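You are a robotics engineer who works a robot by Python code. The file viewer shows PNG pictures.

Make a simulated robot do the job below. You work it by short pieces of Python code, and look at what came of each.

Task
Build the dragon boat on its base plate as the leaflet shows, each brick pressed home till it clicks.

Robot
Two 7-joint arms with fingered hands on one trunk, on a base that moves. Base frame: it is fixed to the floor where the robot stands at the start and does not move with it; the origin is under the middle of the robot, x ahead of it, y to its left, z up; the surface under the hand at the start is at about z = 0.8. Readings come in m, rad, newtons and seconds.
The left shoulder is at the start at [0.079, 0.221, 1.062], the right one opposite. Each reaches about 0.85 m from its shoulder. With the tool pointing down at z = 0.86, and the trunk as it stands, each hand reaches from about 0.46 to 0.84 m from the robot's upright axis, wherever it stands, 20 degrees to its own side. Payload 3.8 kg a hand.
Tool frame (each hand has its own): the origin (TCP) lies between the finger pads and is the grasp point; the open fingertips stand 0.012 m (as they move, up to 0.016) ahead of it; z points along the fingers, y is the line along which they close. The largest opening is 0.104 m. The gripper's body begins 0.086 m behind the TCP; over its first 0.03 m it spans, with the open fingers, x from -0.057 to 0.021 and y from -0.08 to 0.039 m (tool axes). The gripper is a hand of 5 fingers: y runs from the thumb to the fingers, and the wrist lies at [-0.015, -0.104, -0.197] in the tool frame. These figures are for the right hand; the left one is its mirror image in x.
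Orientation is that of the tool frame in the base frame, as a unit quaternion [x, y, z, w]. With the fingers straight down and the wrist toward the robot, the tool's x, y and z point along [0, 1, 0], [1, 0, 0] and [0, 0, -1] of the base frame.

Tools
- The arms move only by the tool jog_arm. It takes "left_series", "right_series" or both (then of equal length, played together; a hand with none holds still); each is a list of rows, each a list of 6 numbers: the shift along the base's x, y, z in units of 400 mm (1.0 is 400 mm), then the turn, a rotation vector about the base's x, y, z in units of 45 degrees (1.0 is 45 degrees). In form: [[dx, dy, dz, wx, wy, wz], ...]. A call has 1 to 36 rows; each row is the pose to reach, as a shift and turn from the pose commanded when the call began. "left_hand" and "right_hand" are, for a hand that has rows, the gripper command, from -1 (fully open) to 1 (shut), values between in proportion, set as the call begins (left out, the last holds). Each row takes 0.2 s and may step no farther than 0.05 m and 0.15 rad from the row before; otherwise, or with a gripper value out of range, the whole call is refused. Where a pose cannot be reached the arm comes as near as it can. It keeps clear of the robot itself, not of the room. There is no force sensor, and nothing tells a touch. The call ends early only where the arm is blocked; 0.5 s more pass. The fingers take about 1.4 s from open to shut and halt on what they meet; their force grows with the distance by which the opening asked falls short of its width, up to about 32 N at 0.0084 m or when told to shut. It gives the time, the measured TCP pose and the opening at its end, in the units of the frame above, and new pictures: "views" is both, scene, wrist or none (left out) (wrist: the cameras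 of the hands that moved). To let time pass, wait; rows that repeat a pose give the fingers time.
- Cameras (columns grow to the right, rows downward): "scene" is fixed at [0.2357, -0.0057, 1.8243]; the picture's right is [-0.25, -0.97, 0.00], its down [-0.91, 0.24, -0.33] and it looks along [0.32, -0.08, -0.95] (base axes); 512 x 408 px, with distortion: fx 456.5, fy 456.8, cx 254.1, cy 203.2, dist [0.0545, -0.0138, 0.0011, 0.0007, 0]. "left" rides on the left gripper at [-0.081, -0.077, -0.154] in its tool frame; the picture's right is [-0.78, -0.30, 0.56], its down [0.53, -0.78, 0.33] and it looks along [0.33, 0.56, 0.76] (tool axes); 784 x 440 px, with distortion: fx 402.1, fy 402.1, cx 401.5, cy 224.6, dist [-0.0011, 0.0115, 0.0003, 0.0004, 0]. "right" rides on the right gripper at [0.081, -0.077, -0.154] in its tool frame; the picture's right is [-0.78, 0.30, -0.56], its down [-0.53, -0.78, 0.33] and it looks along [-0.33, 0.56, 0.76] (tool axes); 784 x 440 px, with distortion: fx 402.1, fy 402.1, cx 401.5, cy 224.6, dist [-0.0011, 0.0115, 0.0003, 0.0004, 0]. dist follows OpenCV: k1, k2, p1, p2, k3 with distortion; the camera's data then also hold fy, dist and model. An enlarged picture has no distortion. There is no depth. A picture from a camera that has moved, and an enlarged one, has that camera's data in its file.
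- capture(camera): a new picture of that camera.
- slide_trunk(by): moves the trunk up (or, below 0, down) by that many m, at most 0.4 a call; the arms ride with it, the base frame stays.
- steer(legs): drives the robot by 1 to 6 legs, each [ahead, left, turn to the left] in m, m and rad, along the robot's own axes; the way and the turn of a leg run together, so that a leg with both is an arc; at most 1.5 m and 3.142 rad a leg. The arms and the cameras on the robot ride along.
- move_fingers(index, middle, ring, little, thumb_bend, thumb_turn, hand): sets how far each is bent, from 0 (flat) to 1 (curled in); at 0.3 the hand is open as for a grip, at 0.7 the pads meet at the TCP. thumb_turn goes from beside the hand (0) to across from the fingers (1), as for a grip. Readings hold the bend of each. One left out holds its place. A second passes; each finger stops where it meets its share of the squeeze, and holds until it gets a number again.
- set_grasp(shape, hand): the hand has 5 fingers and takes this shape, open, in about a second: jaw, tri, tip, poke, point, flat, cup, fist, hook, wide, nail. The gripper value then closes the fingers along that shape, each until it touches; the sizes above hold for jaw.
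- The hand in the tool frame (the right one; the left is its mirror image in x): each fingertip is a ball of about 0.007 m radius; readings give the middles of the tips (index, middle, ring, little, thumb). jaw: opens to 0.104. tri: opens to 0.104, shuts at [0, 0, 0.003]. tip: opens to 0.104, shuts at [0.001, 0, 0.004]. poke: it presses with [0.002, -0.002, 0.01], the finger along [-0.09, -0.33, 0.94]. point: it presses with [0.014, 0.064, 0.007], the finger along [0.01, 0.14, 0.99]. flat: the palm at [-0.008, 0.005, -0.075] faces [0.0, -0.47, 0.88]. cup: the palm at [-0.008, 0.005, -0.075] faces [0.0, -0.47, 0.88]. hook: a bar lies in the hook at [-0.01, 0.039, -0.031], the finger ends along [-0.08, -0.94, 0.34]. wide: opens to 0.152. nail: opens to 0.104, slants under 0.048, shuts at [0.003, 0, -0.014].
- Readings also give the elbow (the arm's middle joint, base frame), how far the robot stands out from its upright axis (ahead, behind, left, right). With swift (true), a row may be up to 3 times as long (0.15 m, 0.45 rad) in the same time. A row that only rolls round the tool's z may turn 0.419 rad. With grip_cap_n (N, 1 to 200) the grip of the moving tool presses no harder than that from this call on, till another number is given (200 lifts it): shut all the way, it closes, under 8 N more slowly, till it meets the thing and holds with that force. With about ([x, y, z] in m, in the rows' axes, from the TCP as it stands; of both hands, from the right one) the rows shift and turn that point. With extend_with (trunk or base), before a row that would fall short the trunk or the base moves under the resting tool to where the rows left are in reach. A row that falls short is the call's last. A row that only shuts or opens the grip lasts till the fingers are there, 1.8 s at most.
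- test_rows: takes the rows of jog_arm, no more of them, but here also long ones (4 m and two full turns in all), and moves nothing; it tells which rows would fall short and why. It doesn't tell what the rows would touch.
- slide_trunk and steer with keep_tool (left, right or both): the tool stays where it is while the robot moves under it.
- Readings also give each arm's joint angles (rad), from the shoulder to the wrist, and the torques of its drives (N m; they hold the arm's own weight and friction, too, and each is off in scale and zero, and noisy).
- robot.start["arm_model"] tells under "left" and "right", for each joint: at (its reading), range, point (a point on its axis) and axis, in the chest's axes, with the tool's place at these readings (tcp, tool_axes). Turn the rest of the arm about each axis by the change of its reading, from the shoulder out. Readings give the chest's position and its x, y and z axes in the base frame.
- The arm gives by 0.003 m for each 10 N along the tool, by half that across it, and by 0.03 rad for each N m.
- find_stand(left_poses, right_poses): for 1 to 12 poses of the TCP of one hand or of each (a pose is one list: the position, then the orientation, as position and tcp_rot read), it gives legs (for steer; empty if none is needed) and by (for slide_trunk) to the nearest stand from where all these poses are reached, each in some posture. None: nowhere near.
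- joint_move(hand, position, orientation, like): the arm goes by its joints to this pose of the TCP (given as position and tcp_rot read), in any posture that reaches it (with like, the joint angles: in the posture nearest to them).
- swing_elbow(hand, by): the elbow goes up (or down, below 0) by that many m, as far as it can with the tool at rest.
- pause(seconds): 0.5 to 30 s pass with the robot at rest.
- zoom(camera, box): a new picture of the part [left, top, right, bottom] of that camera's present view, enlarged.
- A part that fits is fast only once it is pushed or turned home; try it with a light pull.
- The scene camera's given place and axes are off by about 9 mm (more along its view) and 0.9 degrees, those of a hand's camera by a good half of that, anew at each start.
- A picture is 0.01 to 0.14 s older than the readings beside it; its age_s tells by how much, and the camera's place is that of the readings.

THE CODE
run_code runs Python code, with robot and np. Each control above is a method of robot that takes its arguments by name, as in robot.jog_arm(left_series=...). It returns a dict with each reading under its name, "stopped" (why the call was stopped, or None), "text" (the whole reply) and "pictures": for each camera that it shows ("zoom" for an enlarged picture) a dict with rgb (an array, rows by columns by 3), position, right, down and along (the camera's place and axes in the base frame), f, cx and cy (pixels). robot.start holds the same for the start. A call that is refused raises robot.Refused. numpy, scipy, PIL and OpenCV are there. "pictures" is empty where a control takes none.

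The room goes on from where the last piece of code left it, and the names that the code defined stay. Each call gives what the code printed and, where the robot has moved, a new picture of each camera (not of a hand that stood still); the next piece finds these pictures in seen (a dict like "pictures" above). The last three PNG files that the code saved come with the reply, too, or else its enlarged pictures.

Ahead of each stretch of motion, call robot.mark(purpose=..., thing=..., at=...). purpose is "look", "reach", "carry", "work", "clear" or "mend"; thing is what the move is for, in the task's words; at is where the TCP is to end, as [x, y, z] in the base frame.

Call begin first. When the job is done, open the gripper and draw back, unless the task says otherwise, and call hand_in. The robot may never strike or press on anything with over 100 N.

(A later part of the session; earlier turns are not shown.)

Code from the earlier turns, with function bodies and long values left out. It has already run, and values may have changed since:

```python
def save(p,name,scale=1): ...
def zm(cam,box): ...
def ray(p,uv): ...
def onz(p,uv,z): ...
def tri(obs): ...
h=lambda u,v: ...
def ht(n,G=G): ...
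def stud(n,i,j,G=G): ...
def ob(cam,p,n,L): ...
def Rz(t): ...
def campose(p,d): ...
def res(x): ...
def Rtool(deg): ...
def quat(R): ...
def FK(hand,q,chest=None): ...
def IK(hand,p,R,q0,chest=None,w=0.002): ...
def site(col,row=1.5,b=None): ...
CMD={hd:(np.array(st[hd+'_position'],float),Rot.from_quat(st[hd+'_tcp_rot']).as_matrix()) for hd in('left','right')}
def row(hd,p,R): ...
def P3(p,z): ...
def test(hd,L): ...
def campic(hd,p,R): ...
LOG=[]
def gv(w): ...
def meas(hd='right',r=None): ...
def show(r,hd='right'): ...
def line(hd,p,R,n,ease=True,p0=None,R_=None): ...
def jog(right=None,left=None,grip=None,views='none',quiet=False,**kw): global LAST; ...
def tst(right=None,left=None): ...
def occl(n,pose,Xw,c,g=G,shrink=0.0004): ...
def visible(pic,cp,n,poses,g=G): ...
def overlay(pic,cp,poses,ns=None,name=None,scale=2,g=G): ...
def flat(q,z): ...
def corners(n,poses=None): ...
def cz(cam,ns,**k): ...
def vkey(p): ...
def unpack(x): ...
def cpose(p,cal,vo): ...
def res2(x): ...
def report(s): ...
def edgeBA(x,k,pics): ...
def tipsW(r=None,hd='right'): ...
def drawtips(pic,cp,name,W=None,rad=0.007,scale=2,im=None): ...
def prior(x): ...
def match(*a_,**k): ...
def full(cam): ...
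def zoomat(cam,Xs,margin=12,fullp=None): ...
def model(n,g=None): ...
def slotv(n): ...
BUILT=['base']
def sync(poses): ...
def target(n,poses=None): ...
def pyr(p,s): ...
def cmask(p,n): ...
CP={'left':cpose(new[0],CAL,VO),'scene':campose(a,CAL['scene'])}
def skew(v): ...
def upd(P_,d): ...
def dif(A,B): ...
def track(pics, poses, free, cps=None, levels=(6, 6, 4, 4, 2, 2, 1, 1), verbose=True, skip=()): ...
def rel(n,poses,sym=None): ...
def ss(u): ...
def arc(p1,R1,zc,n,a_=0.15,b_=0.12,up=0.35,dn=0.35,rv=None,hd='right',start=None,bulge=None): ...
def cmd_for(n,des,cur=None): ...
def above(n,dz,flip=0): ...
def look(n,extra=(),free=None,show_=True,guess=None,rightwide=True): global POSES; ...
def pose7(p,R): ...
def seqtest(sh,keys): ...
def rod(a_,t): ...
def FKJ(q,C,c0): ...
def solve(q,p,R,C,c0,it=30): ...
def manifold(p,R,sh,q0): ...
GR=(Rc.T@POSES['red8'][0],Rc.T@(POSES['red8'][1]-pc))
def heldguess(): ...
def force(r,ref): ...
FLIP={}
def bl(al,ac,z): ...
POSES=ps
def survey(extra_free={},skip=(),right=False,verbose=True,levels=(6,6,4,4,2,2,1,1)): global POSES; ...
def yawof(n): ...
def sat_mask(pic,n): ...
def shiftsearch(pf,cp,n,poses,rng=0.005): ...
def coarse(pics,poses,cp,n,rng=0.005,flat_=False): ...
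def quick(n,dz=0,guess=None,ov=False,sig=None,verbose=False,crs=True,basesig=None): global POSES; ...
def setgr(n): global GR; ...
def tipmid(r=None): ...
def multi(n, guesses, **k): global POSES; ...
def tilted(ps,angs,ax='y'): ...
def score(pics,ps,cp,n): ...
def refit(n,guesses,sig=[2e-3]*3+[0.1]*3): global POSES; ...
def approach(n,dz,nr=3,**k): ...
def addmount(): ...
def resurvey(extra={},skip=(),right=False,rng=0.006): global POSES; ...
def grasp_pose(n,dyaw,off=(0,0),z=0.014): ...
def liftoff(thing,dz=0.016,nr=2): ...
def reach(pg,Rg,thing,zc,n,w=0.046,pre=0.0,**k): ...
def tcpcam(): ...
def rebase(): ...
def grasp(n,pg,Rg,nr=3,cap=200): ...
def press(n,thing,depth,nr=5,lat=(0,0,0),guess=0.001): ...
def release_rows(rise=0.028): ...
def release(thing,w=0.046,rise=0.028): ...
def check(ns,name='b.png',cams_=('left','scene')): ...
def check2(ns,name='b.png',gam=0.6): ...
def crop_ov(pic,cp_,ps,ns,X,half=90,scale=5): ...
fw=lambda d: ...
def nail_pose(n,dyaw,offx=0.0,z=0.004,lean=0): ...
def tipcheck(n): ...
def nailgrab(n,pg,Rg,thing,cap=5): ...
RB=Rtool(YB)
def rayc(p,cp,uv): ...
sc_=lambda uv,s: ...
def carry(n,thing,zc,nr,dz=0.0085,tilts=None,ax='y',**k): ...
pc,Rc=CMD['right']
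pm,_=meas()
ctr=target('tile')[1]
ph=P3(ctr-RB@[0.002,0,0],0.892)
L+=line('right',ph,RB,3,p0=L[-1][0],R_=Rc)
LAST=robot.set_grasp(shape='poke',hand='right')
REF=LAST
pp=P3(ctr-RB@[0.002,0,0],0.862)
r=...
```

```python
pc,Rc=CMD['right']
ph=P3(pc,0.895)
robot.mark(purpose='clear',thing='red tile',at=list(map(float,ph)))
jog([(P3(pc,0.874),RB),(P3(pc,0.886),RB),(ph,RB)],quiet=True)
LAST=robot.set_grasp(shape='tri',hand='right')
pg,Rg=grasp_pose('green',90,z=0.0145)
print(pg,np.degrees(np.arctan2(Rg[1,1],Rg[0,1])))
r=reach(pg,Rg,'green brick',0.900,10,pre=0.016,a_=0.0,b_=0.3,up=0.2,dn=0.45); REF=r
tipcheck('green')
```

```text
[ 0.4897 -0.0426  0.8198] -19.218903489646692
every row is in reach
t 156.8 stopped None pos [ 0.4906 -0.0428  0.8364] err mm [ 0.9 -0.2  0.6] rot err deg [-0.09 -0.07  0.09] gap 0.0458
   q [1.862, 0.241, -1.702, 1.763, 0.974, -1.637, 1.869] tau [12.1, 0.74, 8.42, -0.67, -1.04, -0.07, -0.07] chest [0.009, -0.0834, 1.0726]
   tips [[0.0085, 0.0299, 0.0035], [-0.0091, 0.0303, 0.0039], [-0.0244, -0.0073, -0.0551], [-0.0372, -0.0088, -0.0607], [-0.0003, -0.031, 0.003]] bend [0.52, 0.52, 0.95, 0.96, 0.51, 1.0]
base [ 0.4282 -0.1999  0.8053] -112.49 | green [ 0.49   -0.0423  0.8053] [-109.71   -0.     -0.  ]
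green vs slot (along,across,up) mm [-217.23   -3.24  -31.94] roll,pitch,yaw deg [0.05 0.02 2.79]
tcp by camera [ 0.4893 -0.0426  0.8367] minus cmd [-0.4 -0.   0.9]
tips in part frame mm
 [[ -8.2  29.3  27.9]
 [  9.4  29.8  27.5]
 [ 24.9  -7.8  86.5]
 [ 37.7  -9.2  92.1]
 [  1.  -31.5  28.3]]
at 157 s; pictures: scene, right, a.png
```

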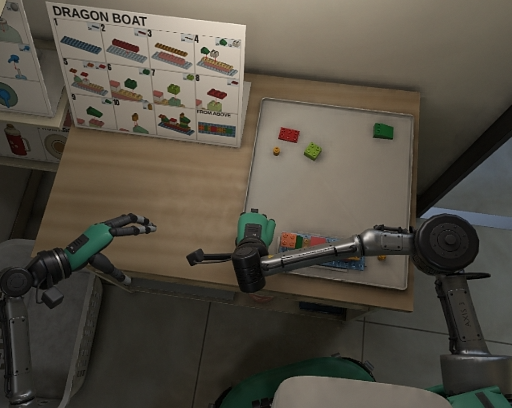

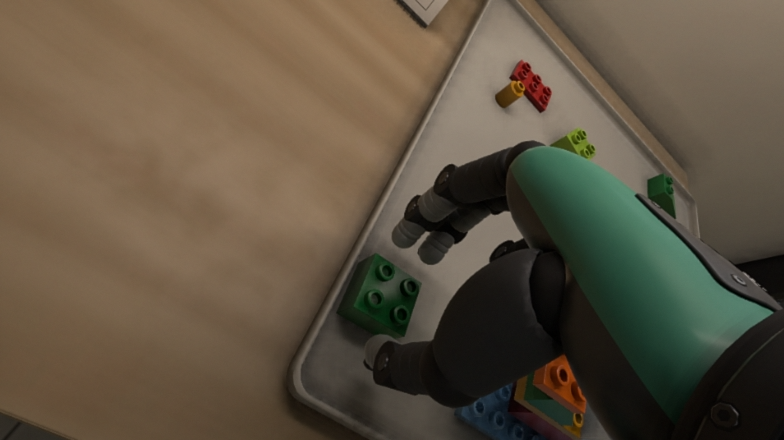

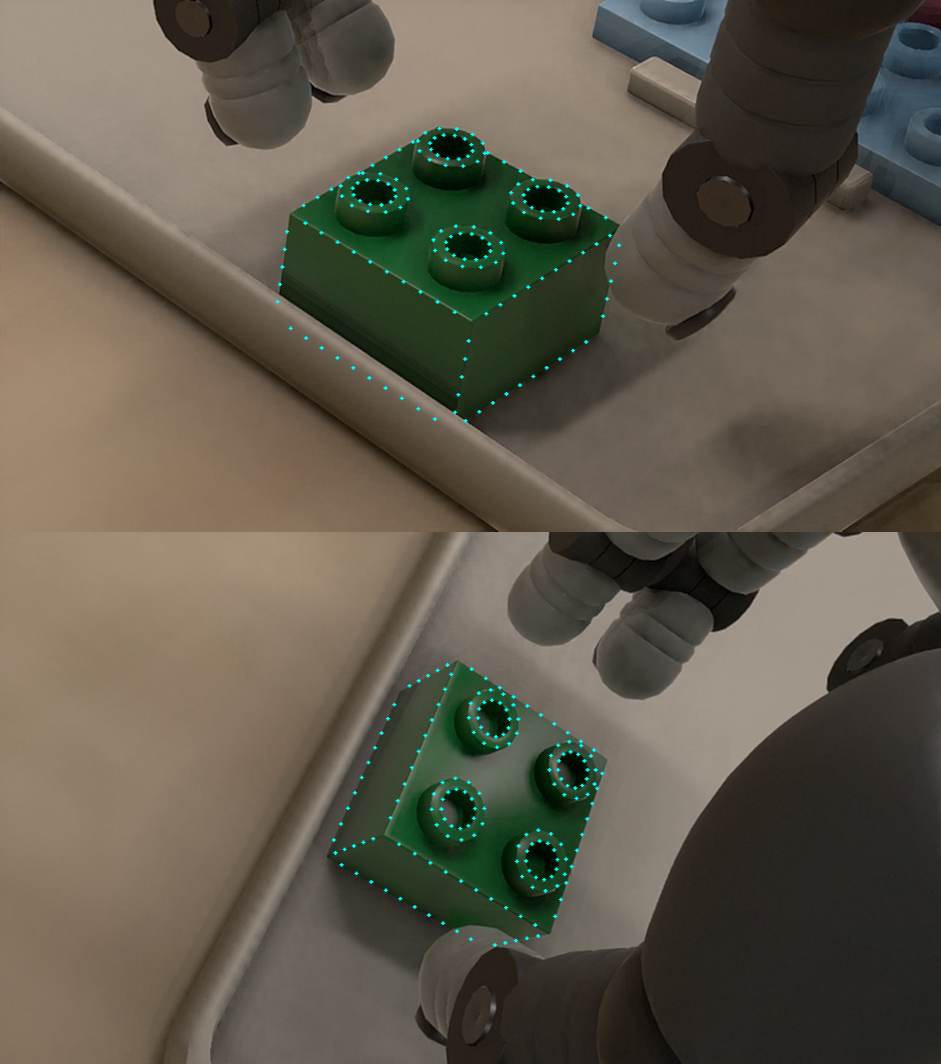

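```python
pg,Rg=grasp_pose('green',90,z=0.0145)
pg=pg+[0.0004,0,0]
r=grasp('green',pg,Rg,cap=20)
```

```text
t 159.6 stopped None pos [ 0.4901 -0.0425  0.8202] err mm [-0.3 -0.2  0.4] rot err deg [-0.16  0.03 -0.08] gap 0.0275
   q [1.854, 0.23, -1.733, 1.749, 0.962, -1.616, 1.895] tau [11.67, 0.04, 8.11, -0.79, -1.12, -0.09, -0.04] chest [0.0092, -0.0834, 1.072]
   tips [[0.0082, 0.0195, 0.0042], [-0.0086, 0.0183, 0.0039], [-0.025, -0.0073, -0.0558], [-0.0356, -0.008, -0.063], [0.0002, -0.0227, 0.0024]] bend [0.61, 0.61, 0.96, 0.97, 0.58, 1.0]
base [ 0.4281 -0.1999  0.8053] -112.47 | green [ 0.4862 -0.0417  0.8052] [-108.73   -0.14   -0.22]
green vs slot (along,across,up) mm [-216.37   -6.73  -32.09] roll,pitch,yaw deg [-0.16 -0.13  3.74]
score (250, 291)
[[ -8.3  23.5  10.9]
 [  8.5  22.   11.2]
 [ -1.1 -18.8  12.6]]
at 160 s; pictures: scene, right, a.png
```

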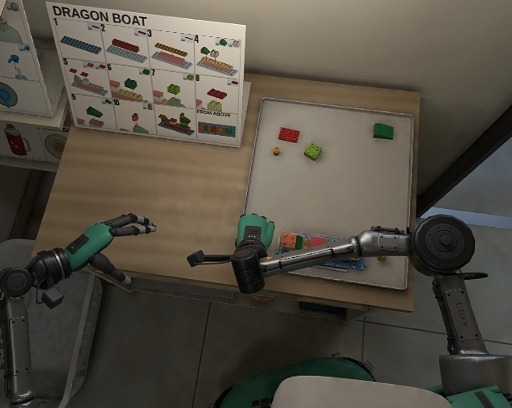

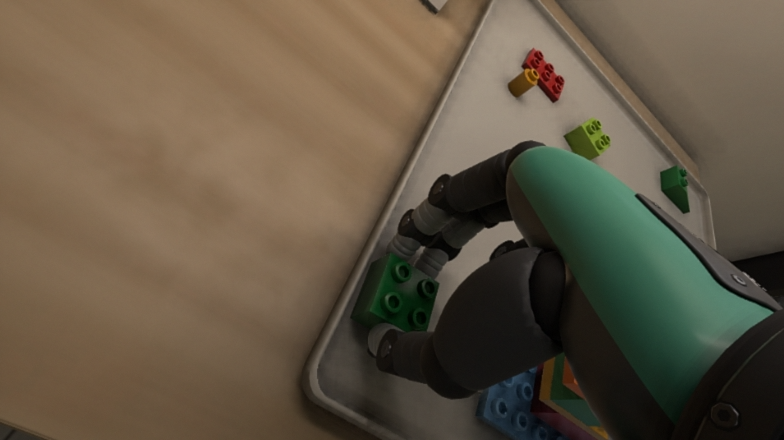

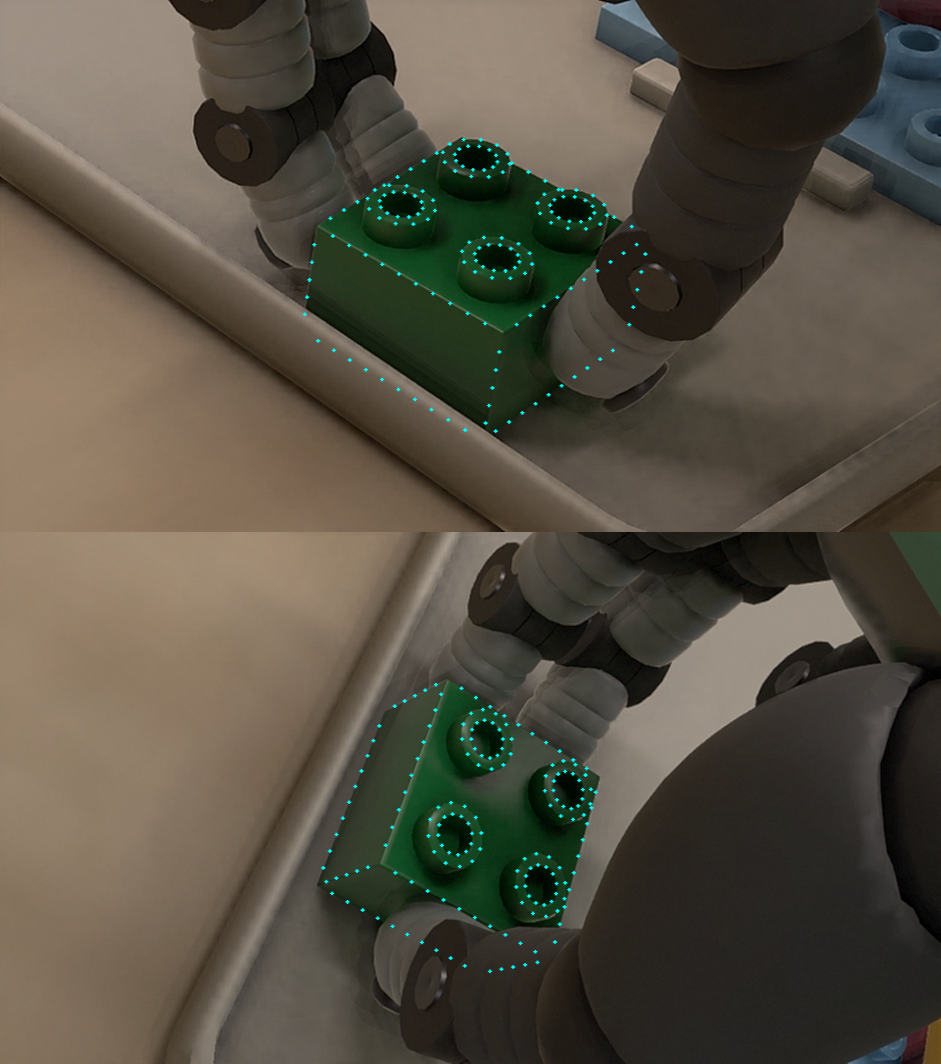

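```python
r=carry('green','green brick',0.902,15,dz=0.0075,a_=0.14,b_=0.12,up=0.3,dn=0.3); REF=r
```

```text
every row is in reach
t 163.0 stopped None pos [ 0.413  -0.2475  0.8592] err mm [-0.8 -2.4 -0.3] rot err deg [ 0.11 -0.25  0.44] gap 0.0237
   q [1.934, 1.014, -1.707, 2.423, 0.951, -1.651, 1.805] tau [8.43, -0.31, 7.0, -0.69, -1.18, -0.03, -0.07] chest [0.0091, -0.0841, 1.0721]
   tips [[0.009, 0.0178, 0.0041], [-0.008, 0.0189, 0.0035], [-0.0243, -0.0049, -0.0658], [-0.0366, -0.0056, -0.0709], [0.0002, -0.0216, 0.0036]] bend [0.62, 0.61, 1.0, 1.0, 0.58, 1.0]
base [ 0.428  -0.2001  0.8053] -112.51 | green [ 0.4106 -0.2452  0.8447] [-111.07   -0.63   -0.35]
green vs slot (along,across,up) mm [0.32 1.21 7.35] roll,pitch,yaw deg [-0.3  -0.62  1.44]
score (238, 286)
[[ -7.   21.1  10.8]
 [ 10.1  21.6  11.1]
 [  0.5 -18.6  10.7]]
at 163 s; pictures: scene, right, a.png
```

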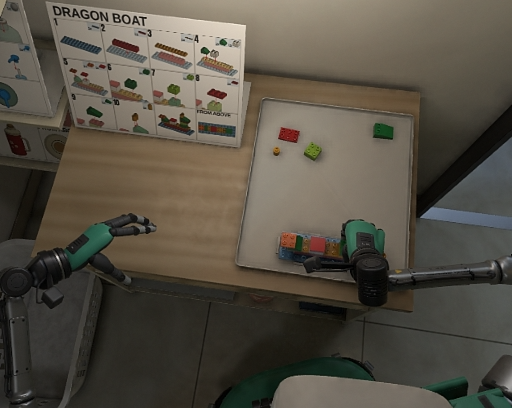

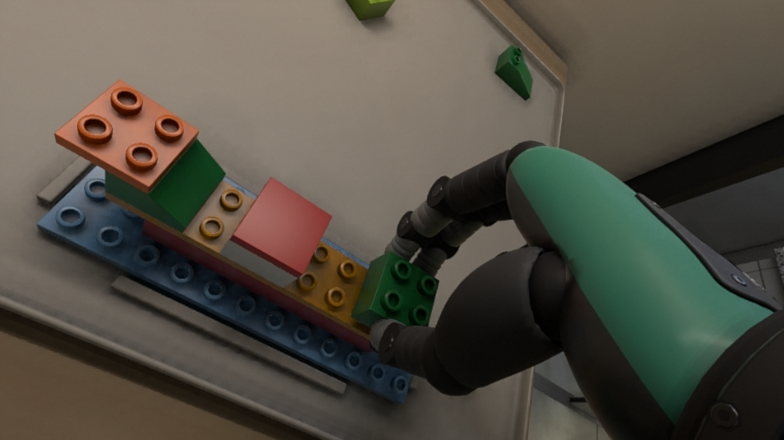

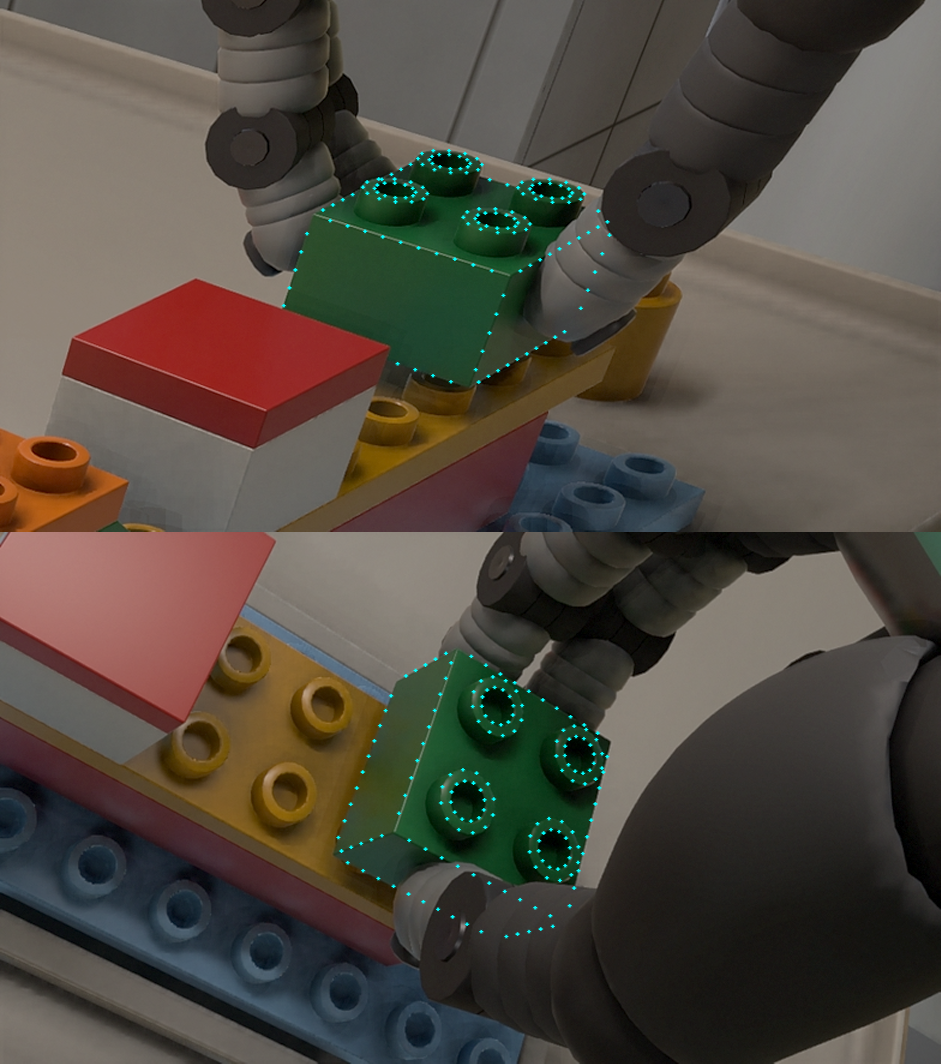

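```python
r=approach('green',0.0048,nr=2); REF=r
```

```text
t 163.8 stopped None pos [ 0.4127 -0.2452  0.8588] err mm [ 0.  -0.7  1.8] rot err deg [-0.02  0.2   0.14] gap 0.0242
   q [1.925, 0.998, -1.709, 2.421, 0.948, -1.672, 1.845] tau [8.13, -0.95, 6.87, -1.05, -1.01, -0.11, -0.04] chest [0.0091, -0.0841, 1.0721]
   tips [[0.009, 0.0178, 0.0041], [-0.01, 0.0181, 0.0043], [-0.025, -0.0041, -0.0654], [-0.0366, -0.0056, -0.0709], [0.001, -0.0217, 0.0028]] bend [0.61, 0.61, 1.0, 1.0, 0.58, 1.0]
base [ 0.4279 -0.1999  0.8053] -112.53 | green [ 0.4095 -0.2442  0.842 ] [-115.52   -0.28   -0.24]
green vs slot (along,across,up) mm [-0.09 -0.1   4.73] roll,pitch,yaw deg [-0.19 -0.25 -2.99]
score (245, 285)
at 164 s; pictures: scene, a.png
```

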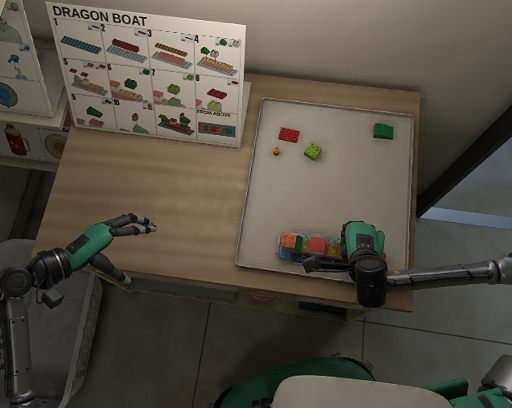

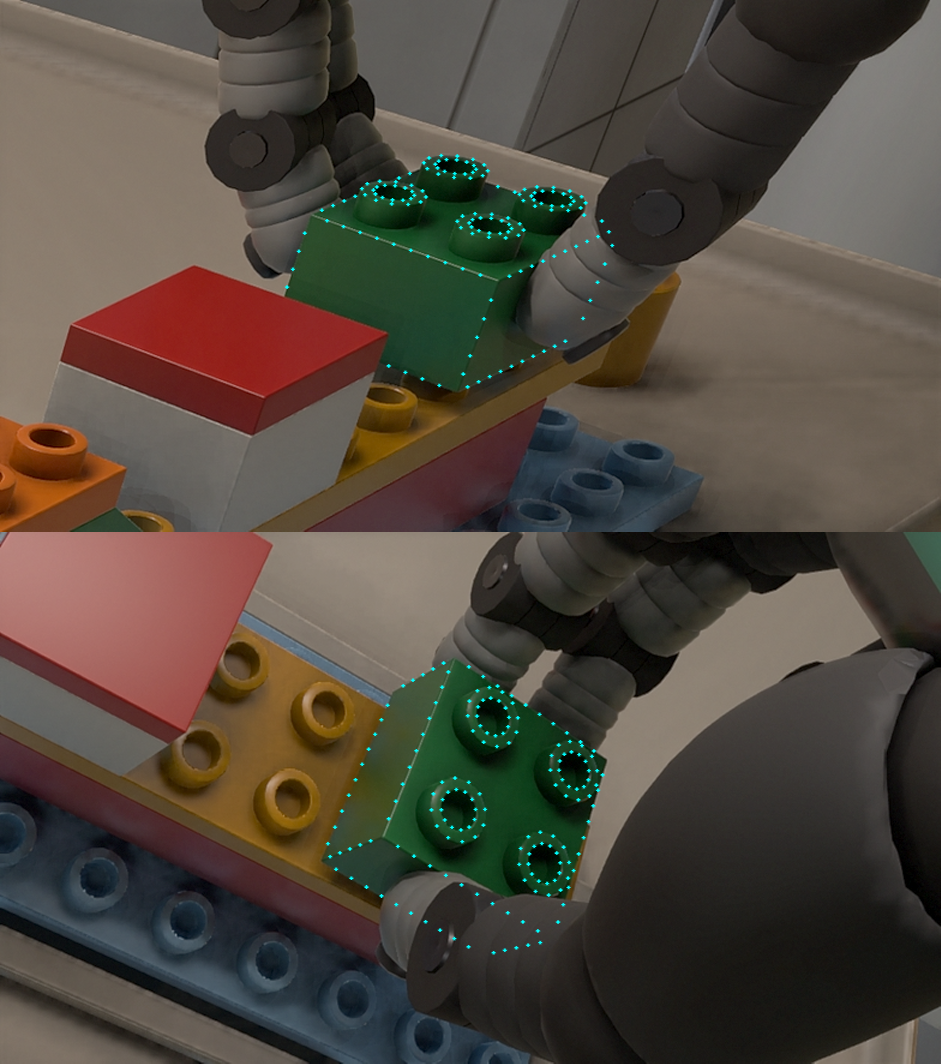

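```python
n='green'
d1=above(n,0.0044,-0.8); d2=above(n,0.002,-0.8)
r=jog([cmd_for(n,d1),cmd_for(n,d2)]); force(r,REF); quick(n,guess=above(n,0.0034),crs=False); print(score(LP[:2],POSES,CP,n))
```

```text
t 164.4 stopped None pos [ 0.4117 -0.2455  0.8554] err mm [-1.  -0.9  1.2] rot err deg [ 0.02 -0.08 -0.14] gap 0.0231
   q [1.92, 1.025, -1.71, 2.44, 0.925, -1.641, 1.817] tau [7.06, -0.04, 5.87, -0.65, -0.93, 0.08, -0.12] chest [0.0088, -0.0841, 1.0722]
   tips [[0.009, 0.0178, 0.0041], [-0.009, 0.0177, 0.0039], [-0.025, -0.0041, -0.0654], [-0.0366, -0.0056, -0.0709], [0.001, -0.0217, 0.0028]] bend [0.61, 0.61, 1.0, 1.0, 0.58, 1.0]
force by hand N [ 0.5  0.3 -2.8]
base [ 0.4279 -0.1999  0.8053] -112.52 | green [ 0.4085 -0.2442  0.8412] [-112.87    0.05    0.35]
green vs slot (along,across,up) mm [ 0.38 -1.02  3.91] roll,pitch,yaw deg [ 0.41  0.07 -0.36]
(247, 289)
at 164 s; pictures: scene, a.png
```

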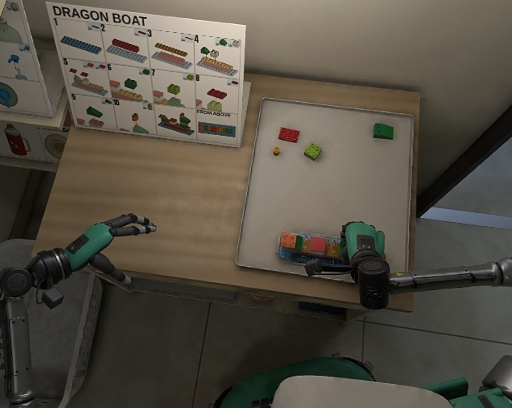

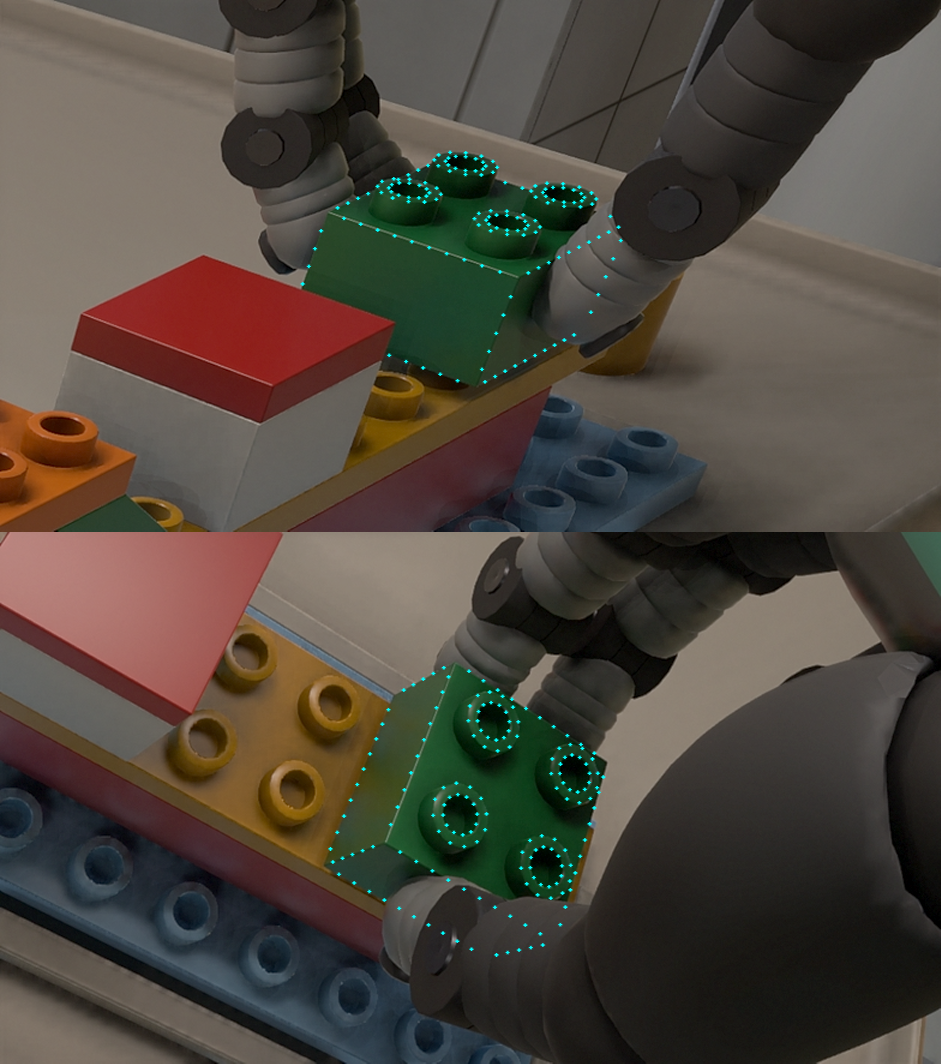

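```python
def nudge(n,gain=1.4,dz=0.0,guess=0.0034):
    Rt,tt=target(n); d=(tt-POSES[n][1]); d[2]=0; pc,Rc=CMD['right']
    r=jog([(pc+gain*d+[0,0,dz],Rc)]); force(r,REF); quick(n,guess=above(n,guess,FLIP.get(n,0)),crs=False); print(score(LP[:2],POSES,CP,n)); return r
r=nudge('green',1.5)
```

```text
t 164.9 stopped None pos [ 0.4128 -0.2453  0.8549] err mm [-1.5 -0.7  0.7] rot err deg [ 0.02 -0.08 -0.14] gap 0.0232
   q [1.918, 1.023, -1.712, 2.433, 0.922, -1.637, 1.813] tau [7.56, -0.43, 6.01, -1.11, -0.74, 0.03, -0.12] chest [0.0087, -0.0839, 1.0722]
   tips [[0.009, 0.0178, 0.0041], [-0.009, 0.0177, 0.0039], [-0.025, -0.0041, -0.0654], [-0.0366, -0.0056, -0.0709], [0.0019, -0.0236, 0.0031]] bend [0.62, 0.62, 1.0, 1.0, 0.58, 1.0]
force by hand N [ 0.2  0.1 -2.5]
base [ 0.4279 -0.1998  0.8053] -112.6 | green [ 0.4095 -0.2442  0.8404] [-112.75   -0.21    0.21]
green vs slot (along,across,up) mm [0.07 0.04 3.11] roll,pitch,yaw deg [ 0.27 -0.19 -0.14]
(257, 286)
at 165 s; pictures: scene, a.png
```

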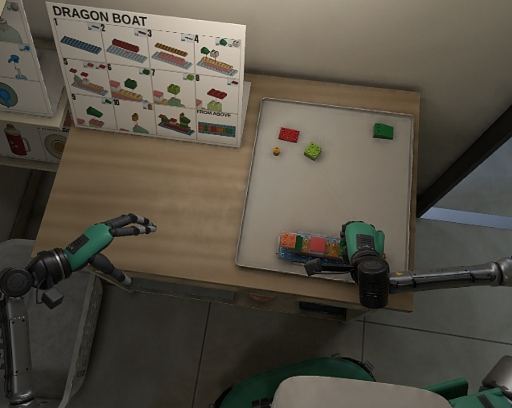

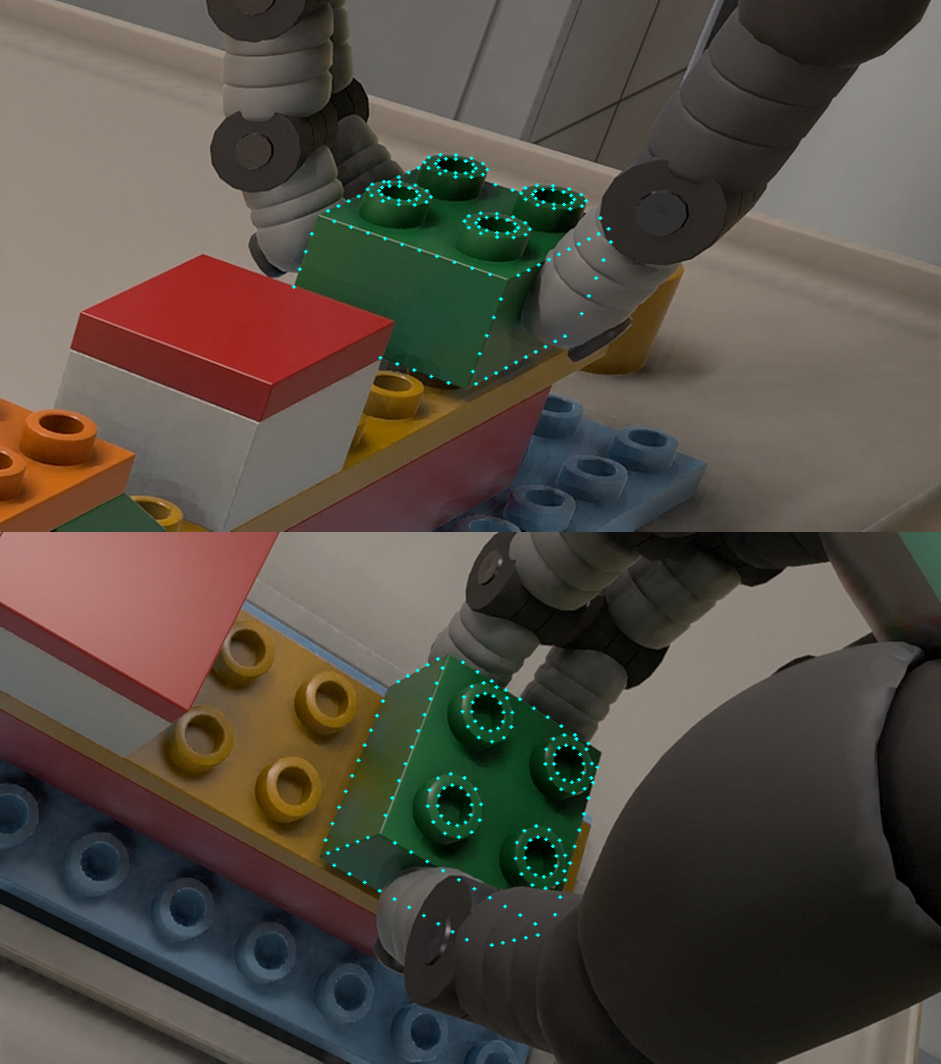

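```python
r=press('green','the green brick',0.0095,nr=4,lat=fw(0.0003))
```

```text
t 166.3 stopped None pos [ 0.4123 -0.2444  0.8506] err mm [-2.3  0.3  9. ] rot err deg [ 0.03 -0.48 -0.03] gap 0.0249
   q [1.901, 1.026, -1.717, 2.426, 0.902, -1.62, 1.81] tau [3.08, -0.5, 1.5, -1.38, 0.67, 0.48, -0.17] chest [0.0076, -0.0826, 1.0726]
   tips [[0.0092, 0.0166, 0.0029], [-0.0088, 0.018, 0.0038], [-0.025, -0.0041, -0.0654], [-0.0366, -0.0056, -0.0709], [0.0007, -0.0236, 0.0032]] bend [0.62, 0.62, 1.0, 1.0, 0.58, 1.0]
force by hand N [  1.4   1.3 -16.6]
base [ 0.4287 -0.2001  0.8053] -112.51 | green [ 0.4103 -0.2444  0.8372] [-112.29    0.25   -0.2 ]
green vs slot (along,across,up) mm [-0.06 -0.03 -0.11] roll,pitch,yaw deg [-0.14  0.26  0.22]
score (226, 277)
at 166 s; pictures: scene, right, a.png
```

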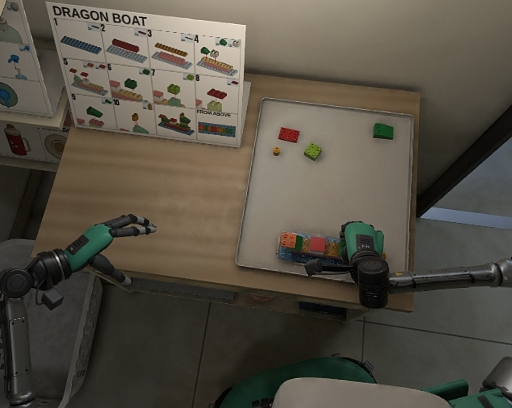

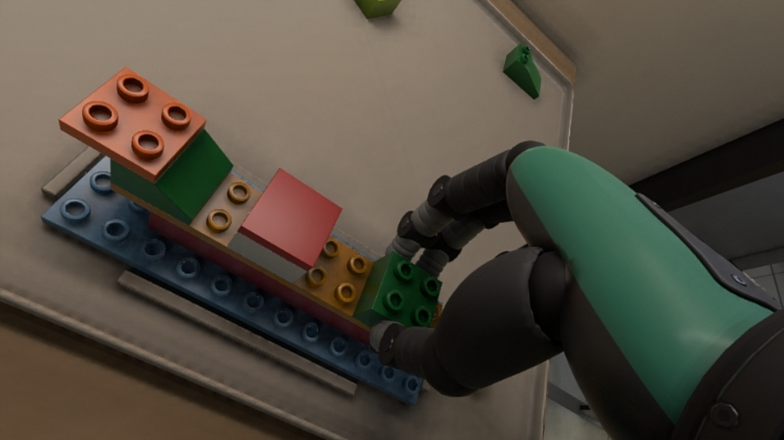

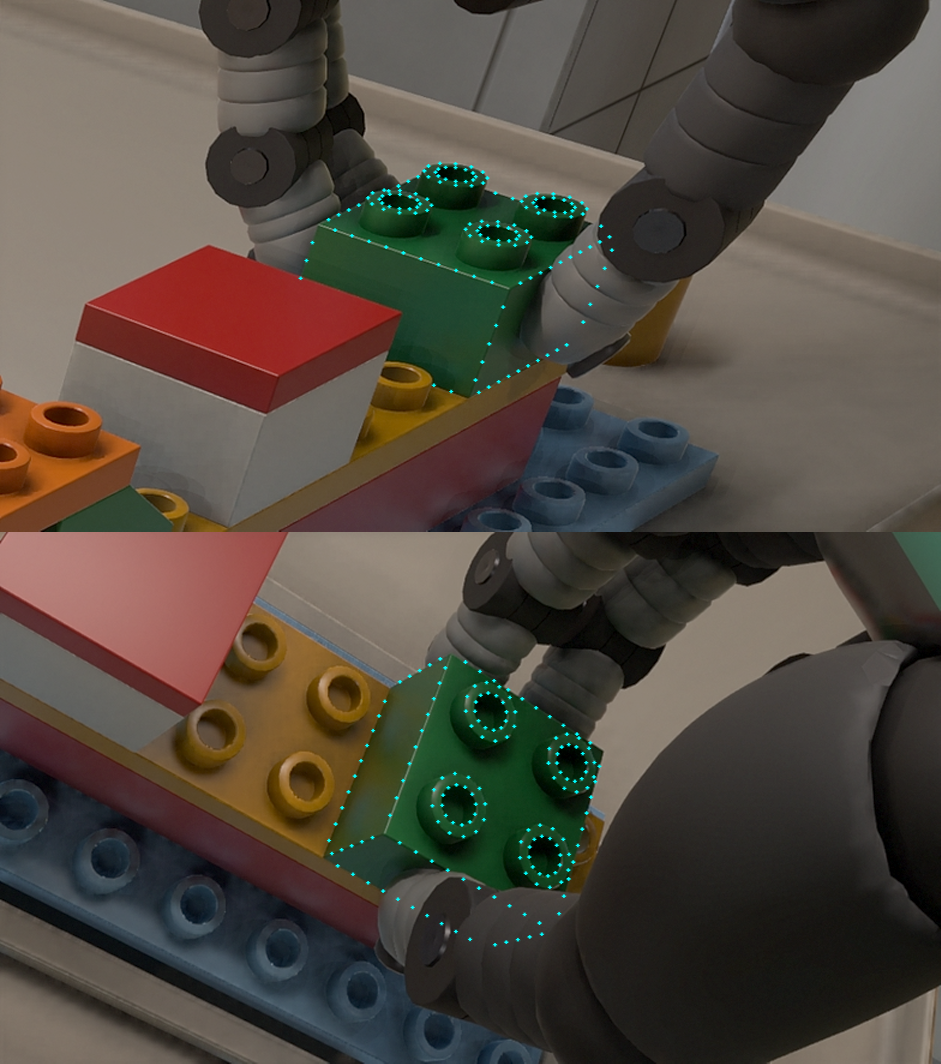

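```python
BUILT.append('green'); sync(POSES)
r=release('green brick',0.046,0.034)
pg,Rg=grasp_pose('lime',90,z=0.0145)
r=reach(pg,Rg,'lime brick',0.892,12,pre=0.016,a_=0.0,b_=0.2,up=0.2,dn=0.55); REF=r
tipcheck('lime')
```

```text
every row is in reach
t 170.5 stopped None pos [ 0.6696 -0.2498  0.8363] err mm [-0.1 -1.2  0.5] rot err deg [ 0.15 -0.07  0.31] gap 0.0464
   q [1.817, 0.372, -1.682, 1.126, 0.976, -1.511, 1.655] tau [14.87, 0.58, 7.11, -0.71, -1.17, 0.04, -0.06] chest [0.0079, -0.0831, 1.0756]
   tips [[0.0082, 0.0285, 0.0039], [-0.0091, 0.0301, 0.0037], [-0.0245, -0.0071, -0.0551], [-0.0359, -0.0076, -0.0616], [0.0007, -0.031, 0.002]] bend [0.53, 0.53, 0.95, 0.96, 0.52, 1.0]
base [ 0.4281 -0.1998  0.8053] -112.46 | lime [ 0.6698 -0.2486  0.8053] [-138.97   -0.      0.  ]
lime vs slot (along,across,up) mm [-95.17 241.97 -50.9 ] roll,pitch,yaw deg [  0.06   0.03 -26.51]
tcp by camera [ 0.669  -0.2504  0.8368] minus cmd [-0.7 -1.7  1. ]
tips in part frame mm
 [[ -6.6  29.3  27.6]
 [ 10.7  30.9  27.8]
 [ 26.4  -6.2  86.5]
 [ 37.8  -6.6  93. ]
 [  1.2 -30.2  29.5]]
at 171 s; pictures: scene, right, a.png
```

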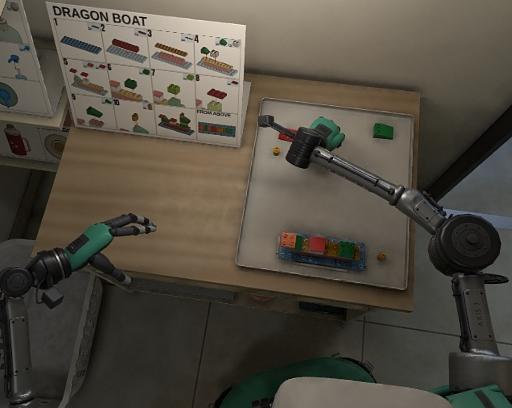

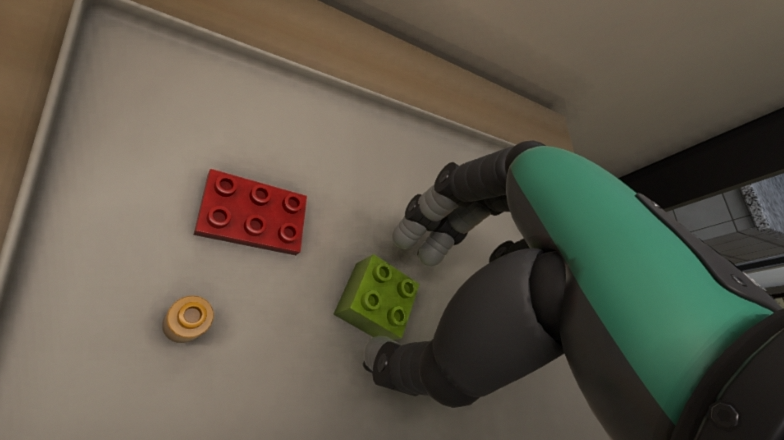

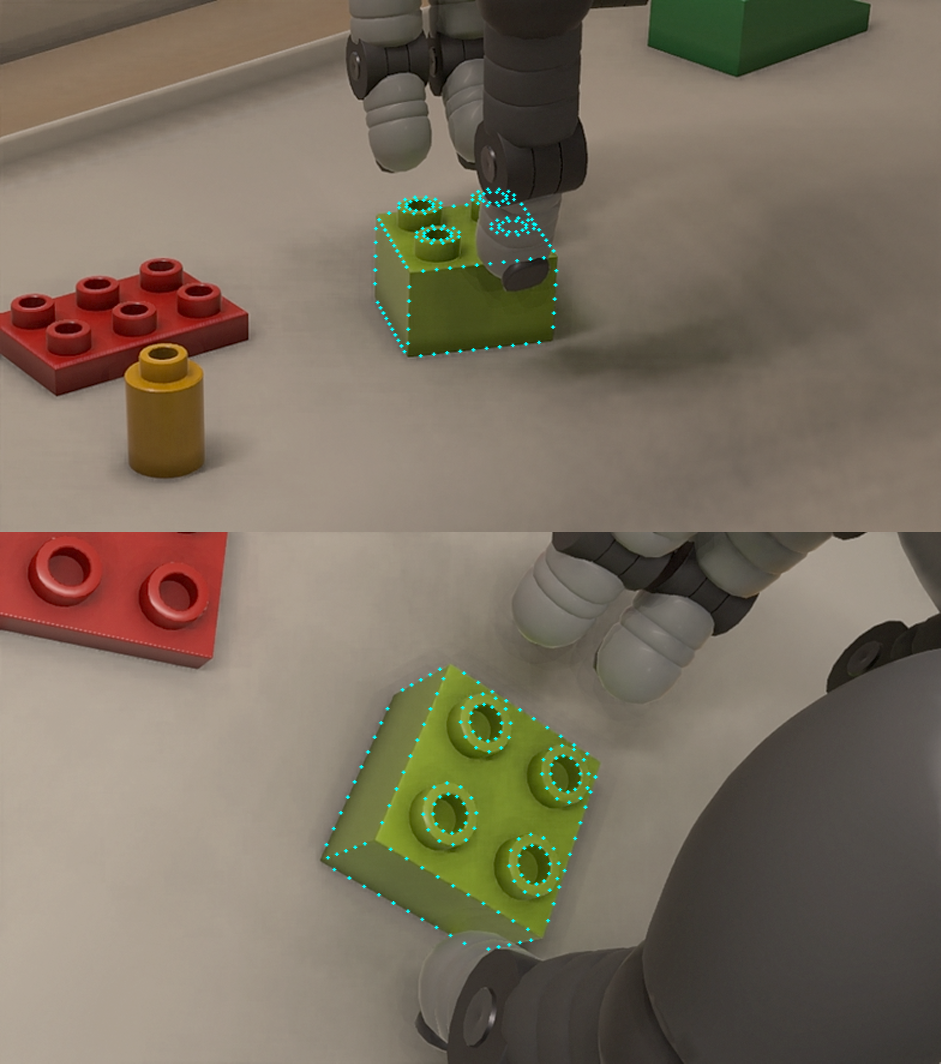

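```python
pg,Rg=grasp_pose('lime',90,off=(-0.0012,-0.0005),z=0.0145)
r=grasp('lime',pg,Rg,cap=20)
p=zm('scene',[56,60,246,150]); save(p,'b.png',2.2)
```

```text
t 172.8 stopped None pos [ 0.6675 -0.2475  0.8192] err mm [-2.8 -0.  -0.6] rot err deg [ 0.15 -0.07  0.34] gap 0.0284
   q [1.789, 0.363, -1.686, 1.115, 0.958, -1.492, 1.67] tau [14.83, 0.01, 6.89, -0.9, -1.14, 0.01, -0.06] chest [0.0079, -0.0831, 1.0756]
   tips [[0.0089, 0.0212, 0.0044], [-0.0092, 0.0199, 0.0041], [-0.0249, -0.0069, -0.0564], [-0.0357, -0.0081, -0.0632], [0.0004, -0.0223, 0.0028]] bend [0.6, 0.6, 0.96, 0.97, 0.59, 1.0]
base [ 0.4281 -0.1998  0.8053] -112.46 | lime [ 0.6678 -0.2468  0.8051] [-138.58    0.18    0.13]
lime vs slot (along,across,up) mm [-96.1  239.42 -51.11] roll,pitch,yaw deg [  0.22   0.18 -26.12]
score (230, 252)
[[ -8.3  21.6   9.6]
 [  9.8  20.2   9.9]
 [  0.2 -21.9  11.4]]
at 173 s; pictures: scene, right, a.png, b.png
```

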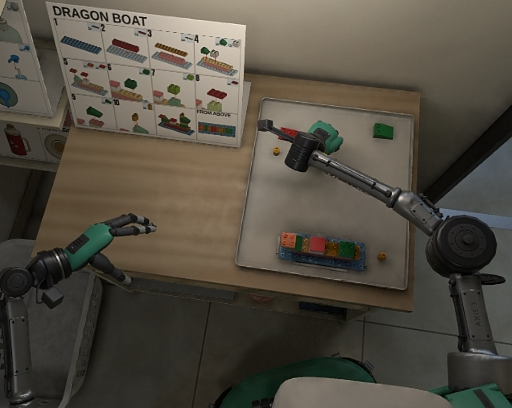

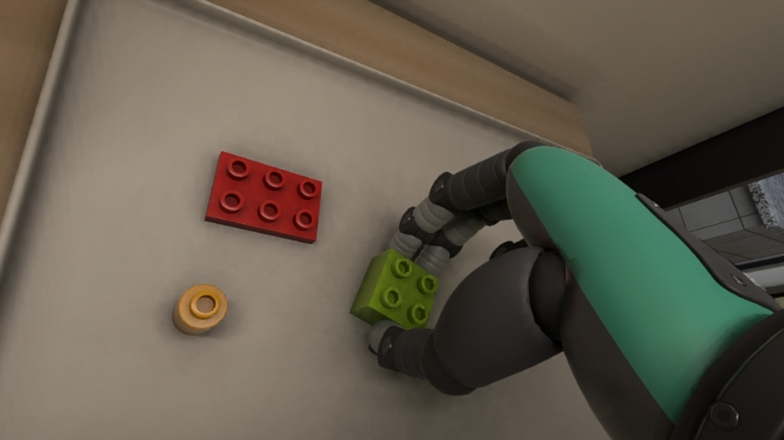

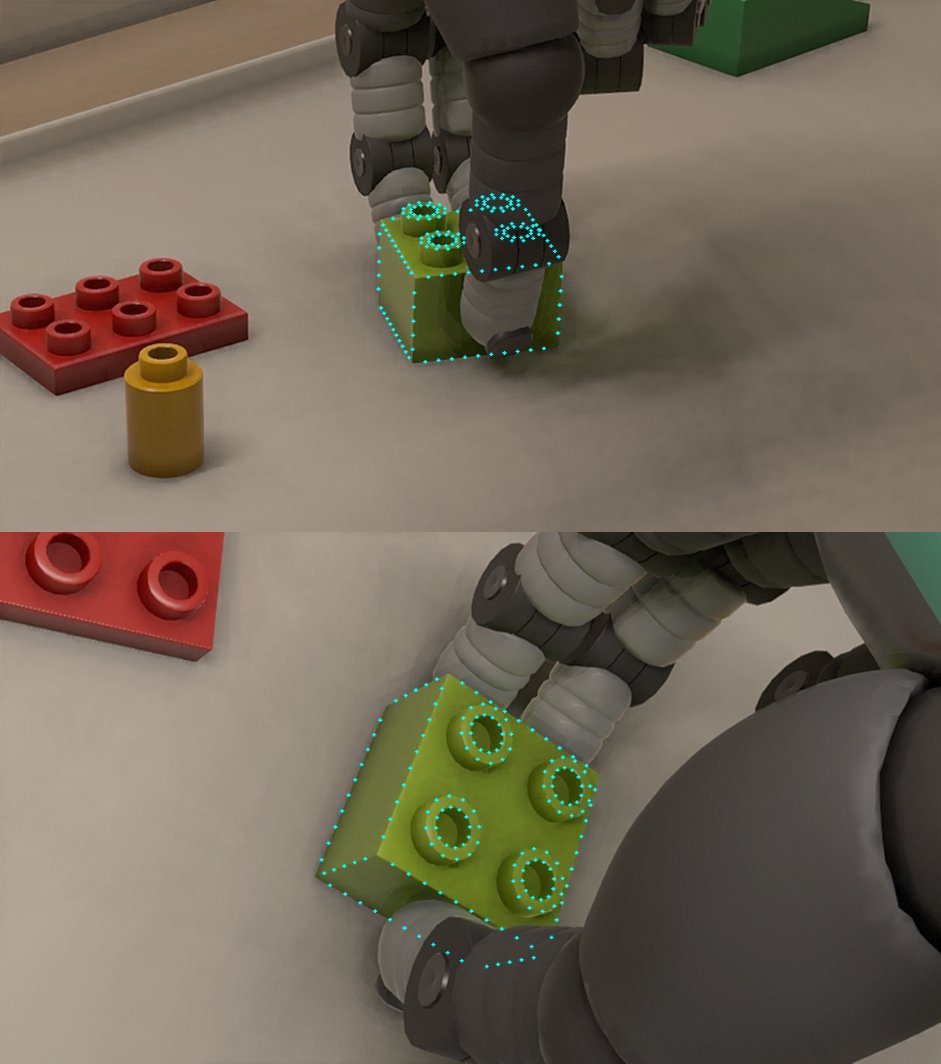

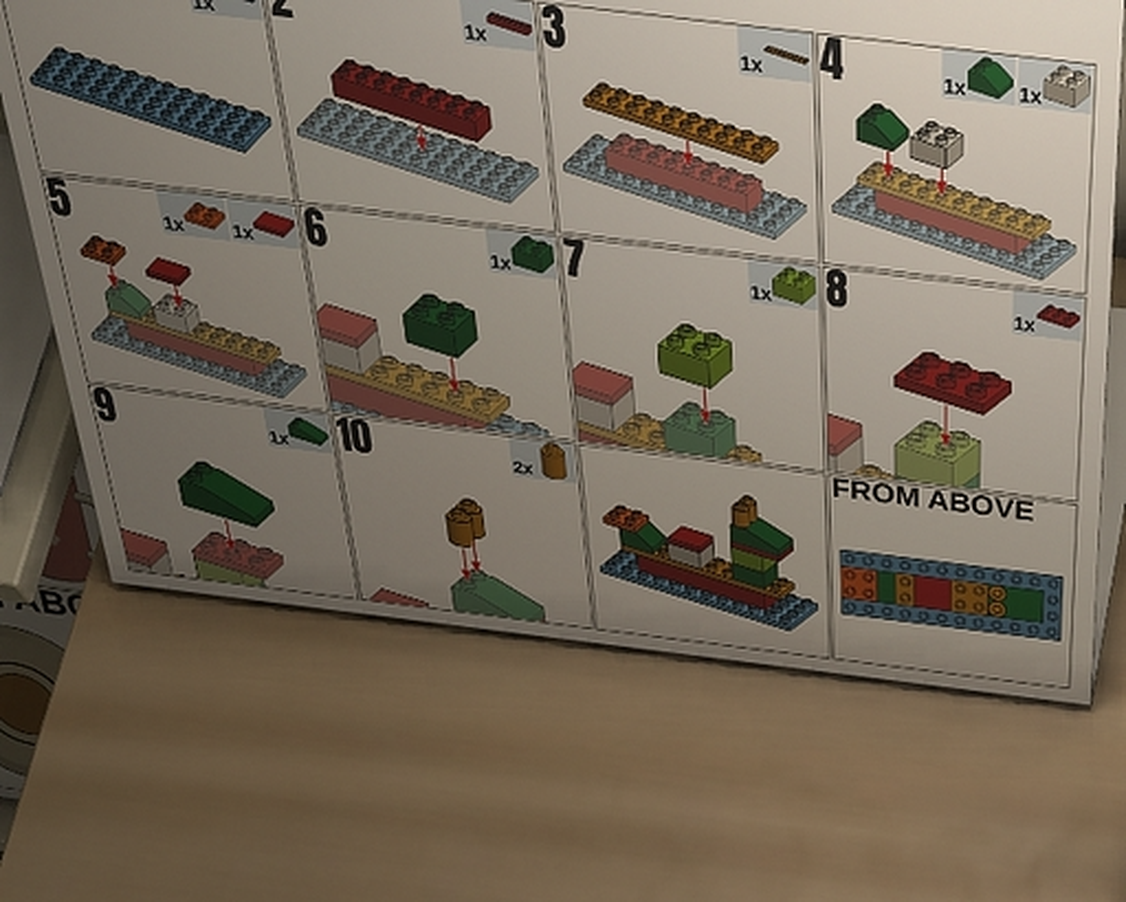

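```python
r=carry('lime','lime brick',0.893,14,dz=0.0068,a_=0.08,b_=0.14,up=0.5,dn=0.25); REF=r
```

```text
every row is in reach
t 176.1 stopped None pos [ 0.4096 -0.2447  0.8788] err mm [-2.9 -1.1  0.8] rot err deg [0.01 0.1  0.  ] gap 0.0258
   q [1.946, 1.007, -1.66, 2.416, 1.012, -1.679, 1.777] tau [8.08, -1.08, 6.99, -1.42, -1.16, 0.02, -0.11] chest [0.0078, -0.0832, 1.0754]
   tips [[0.0078, 0.0198, 0.0031], [-0.0075, 0.0207, 0.0041], [-0.0247, -0.005, -0.0649], [-0.0364, -0.0053, -0.0696], [-0.0004, -0.0209, 0.0031]] bend [0.6, 0.6, 1.0, 1.0, 0.59, 1.0]
base [ 0.4281 -0.1999  0.8053] -112.49 | lime [ 0.4097 -0.2432  0.8641] [-113.24   -1.46   -1.27]
lime vs slot (along,across,up) mm [-0.98 -0.5   7.6 ] roll,pitch,yaw deg [-1.22 -1.44 -0.77]
score (262, 303)
[[ -6.2  20.   12.1]
 [  9.1  21.   10.8]
 [  2.3 -20.7  11.2]]
at 176 s; pictures: scene, right, a.png
```

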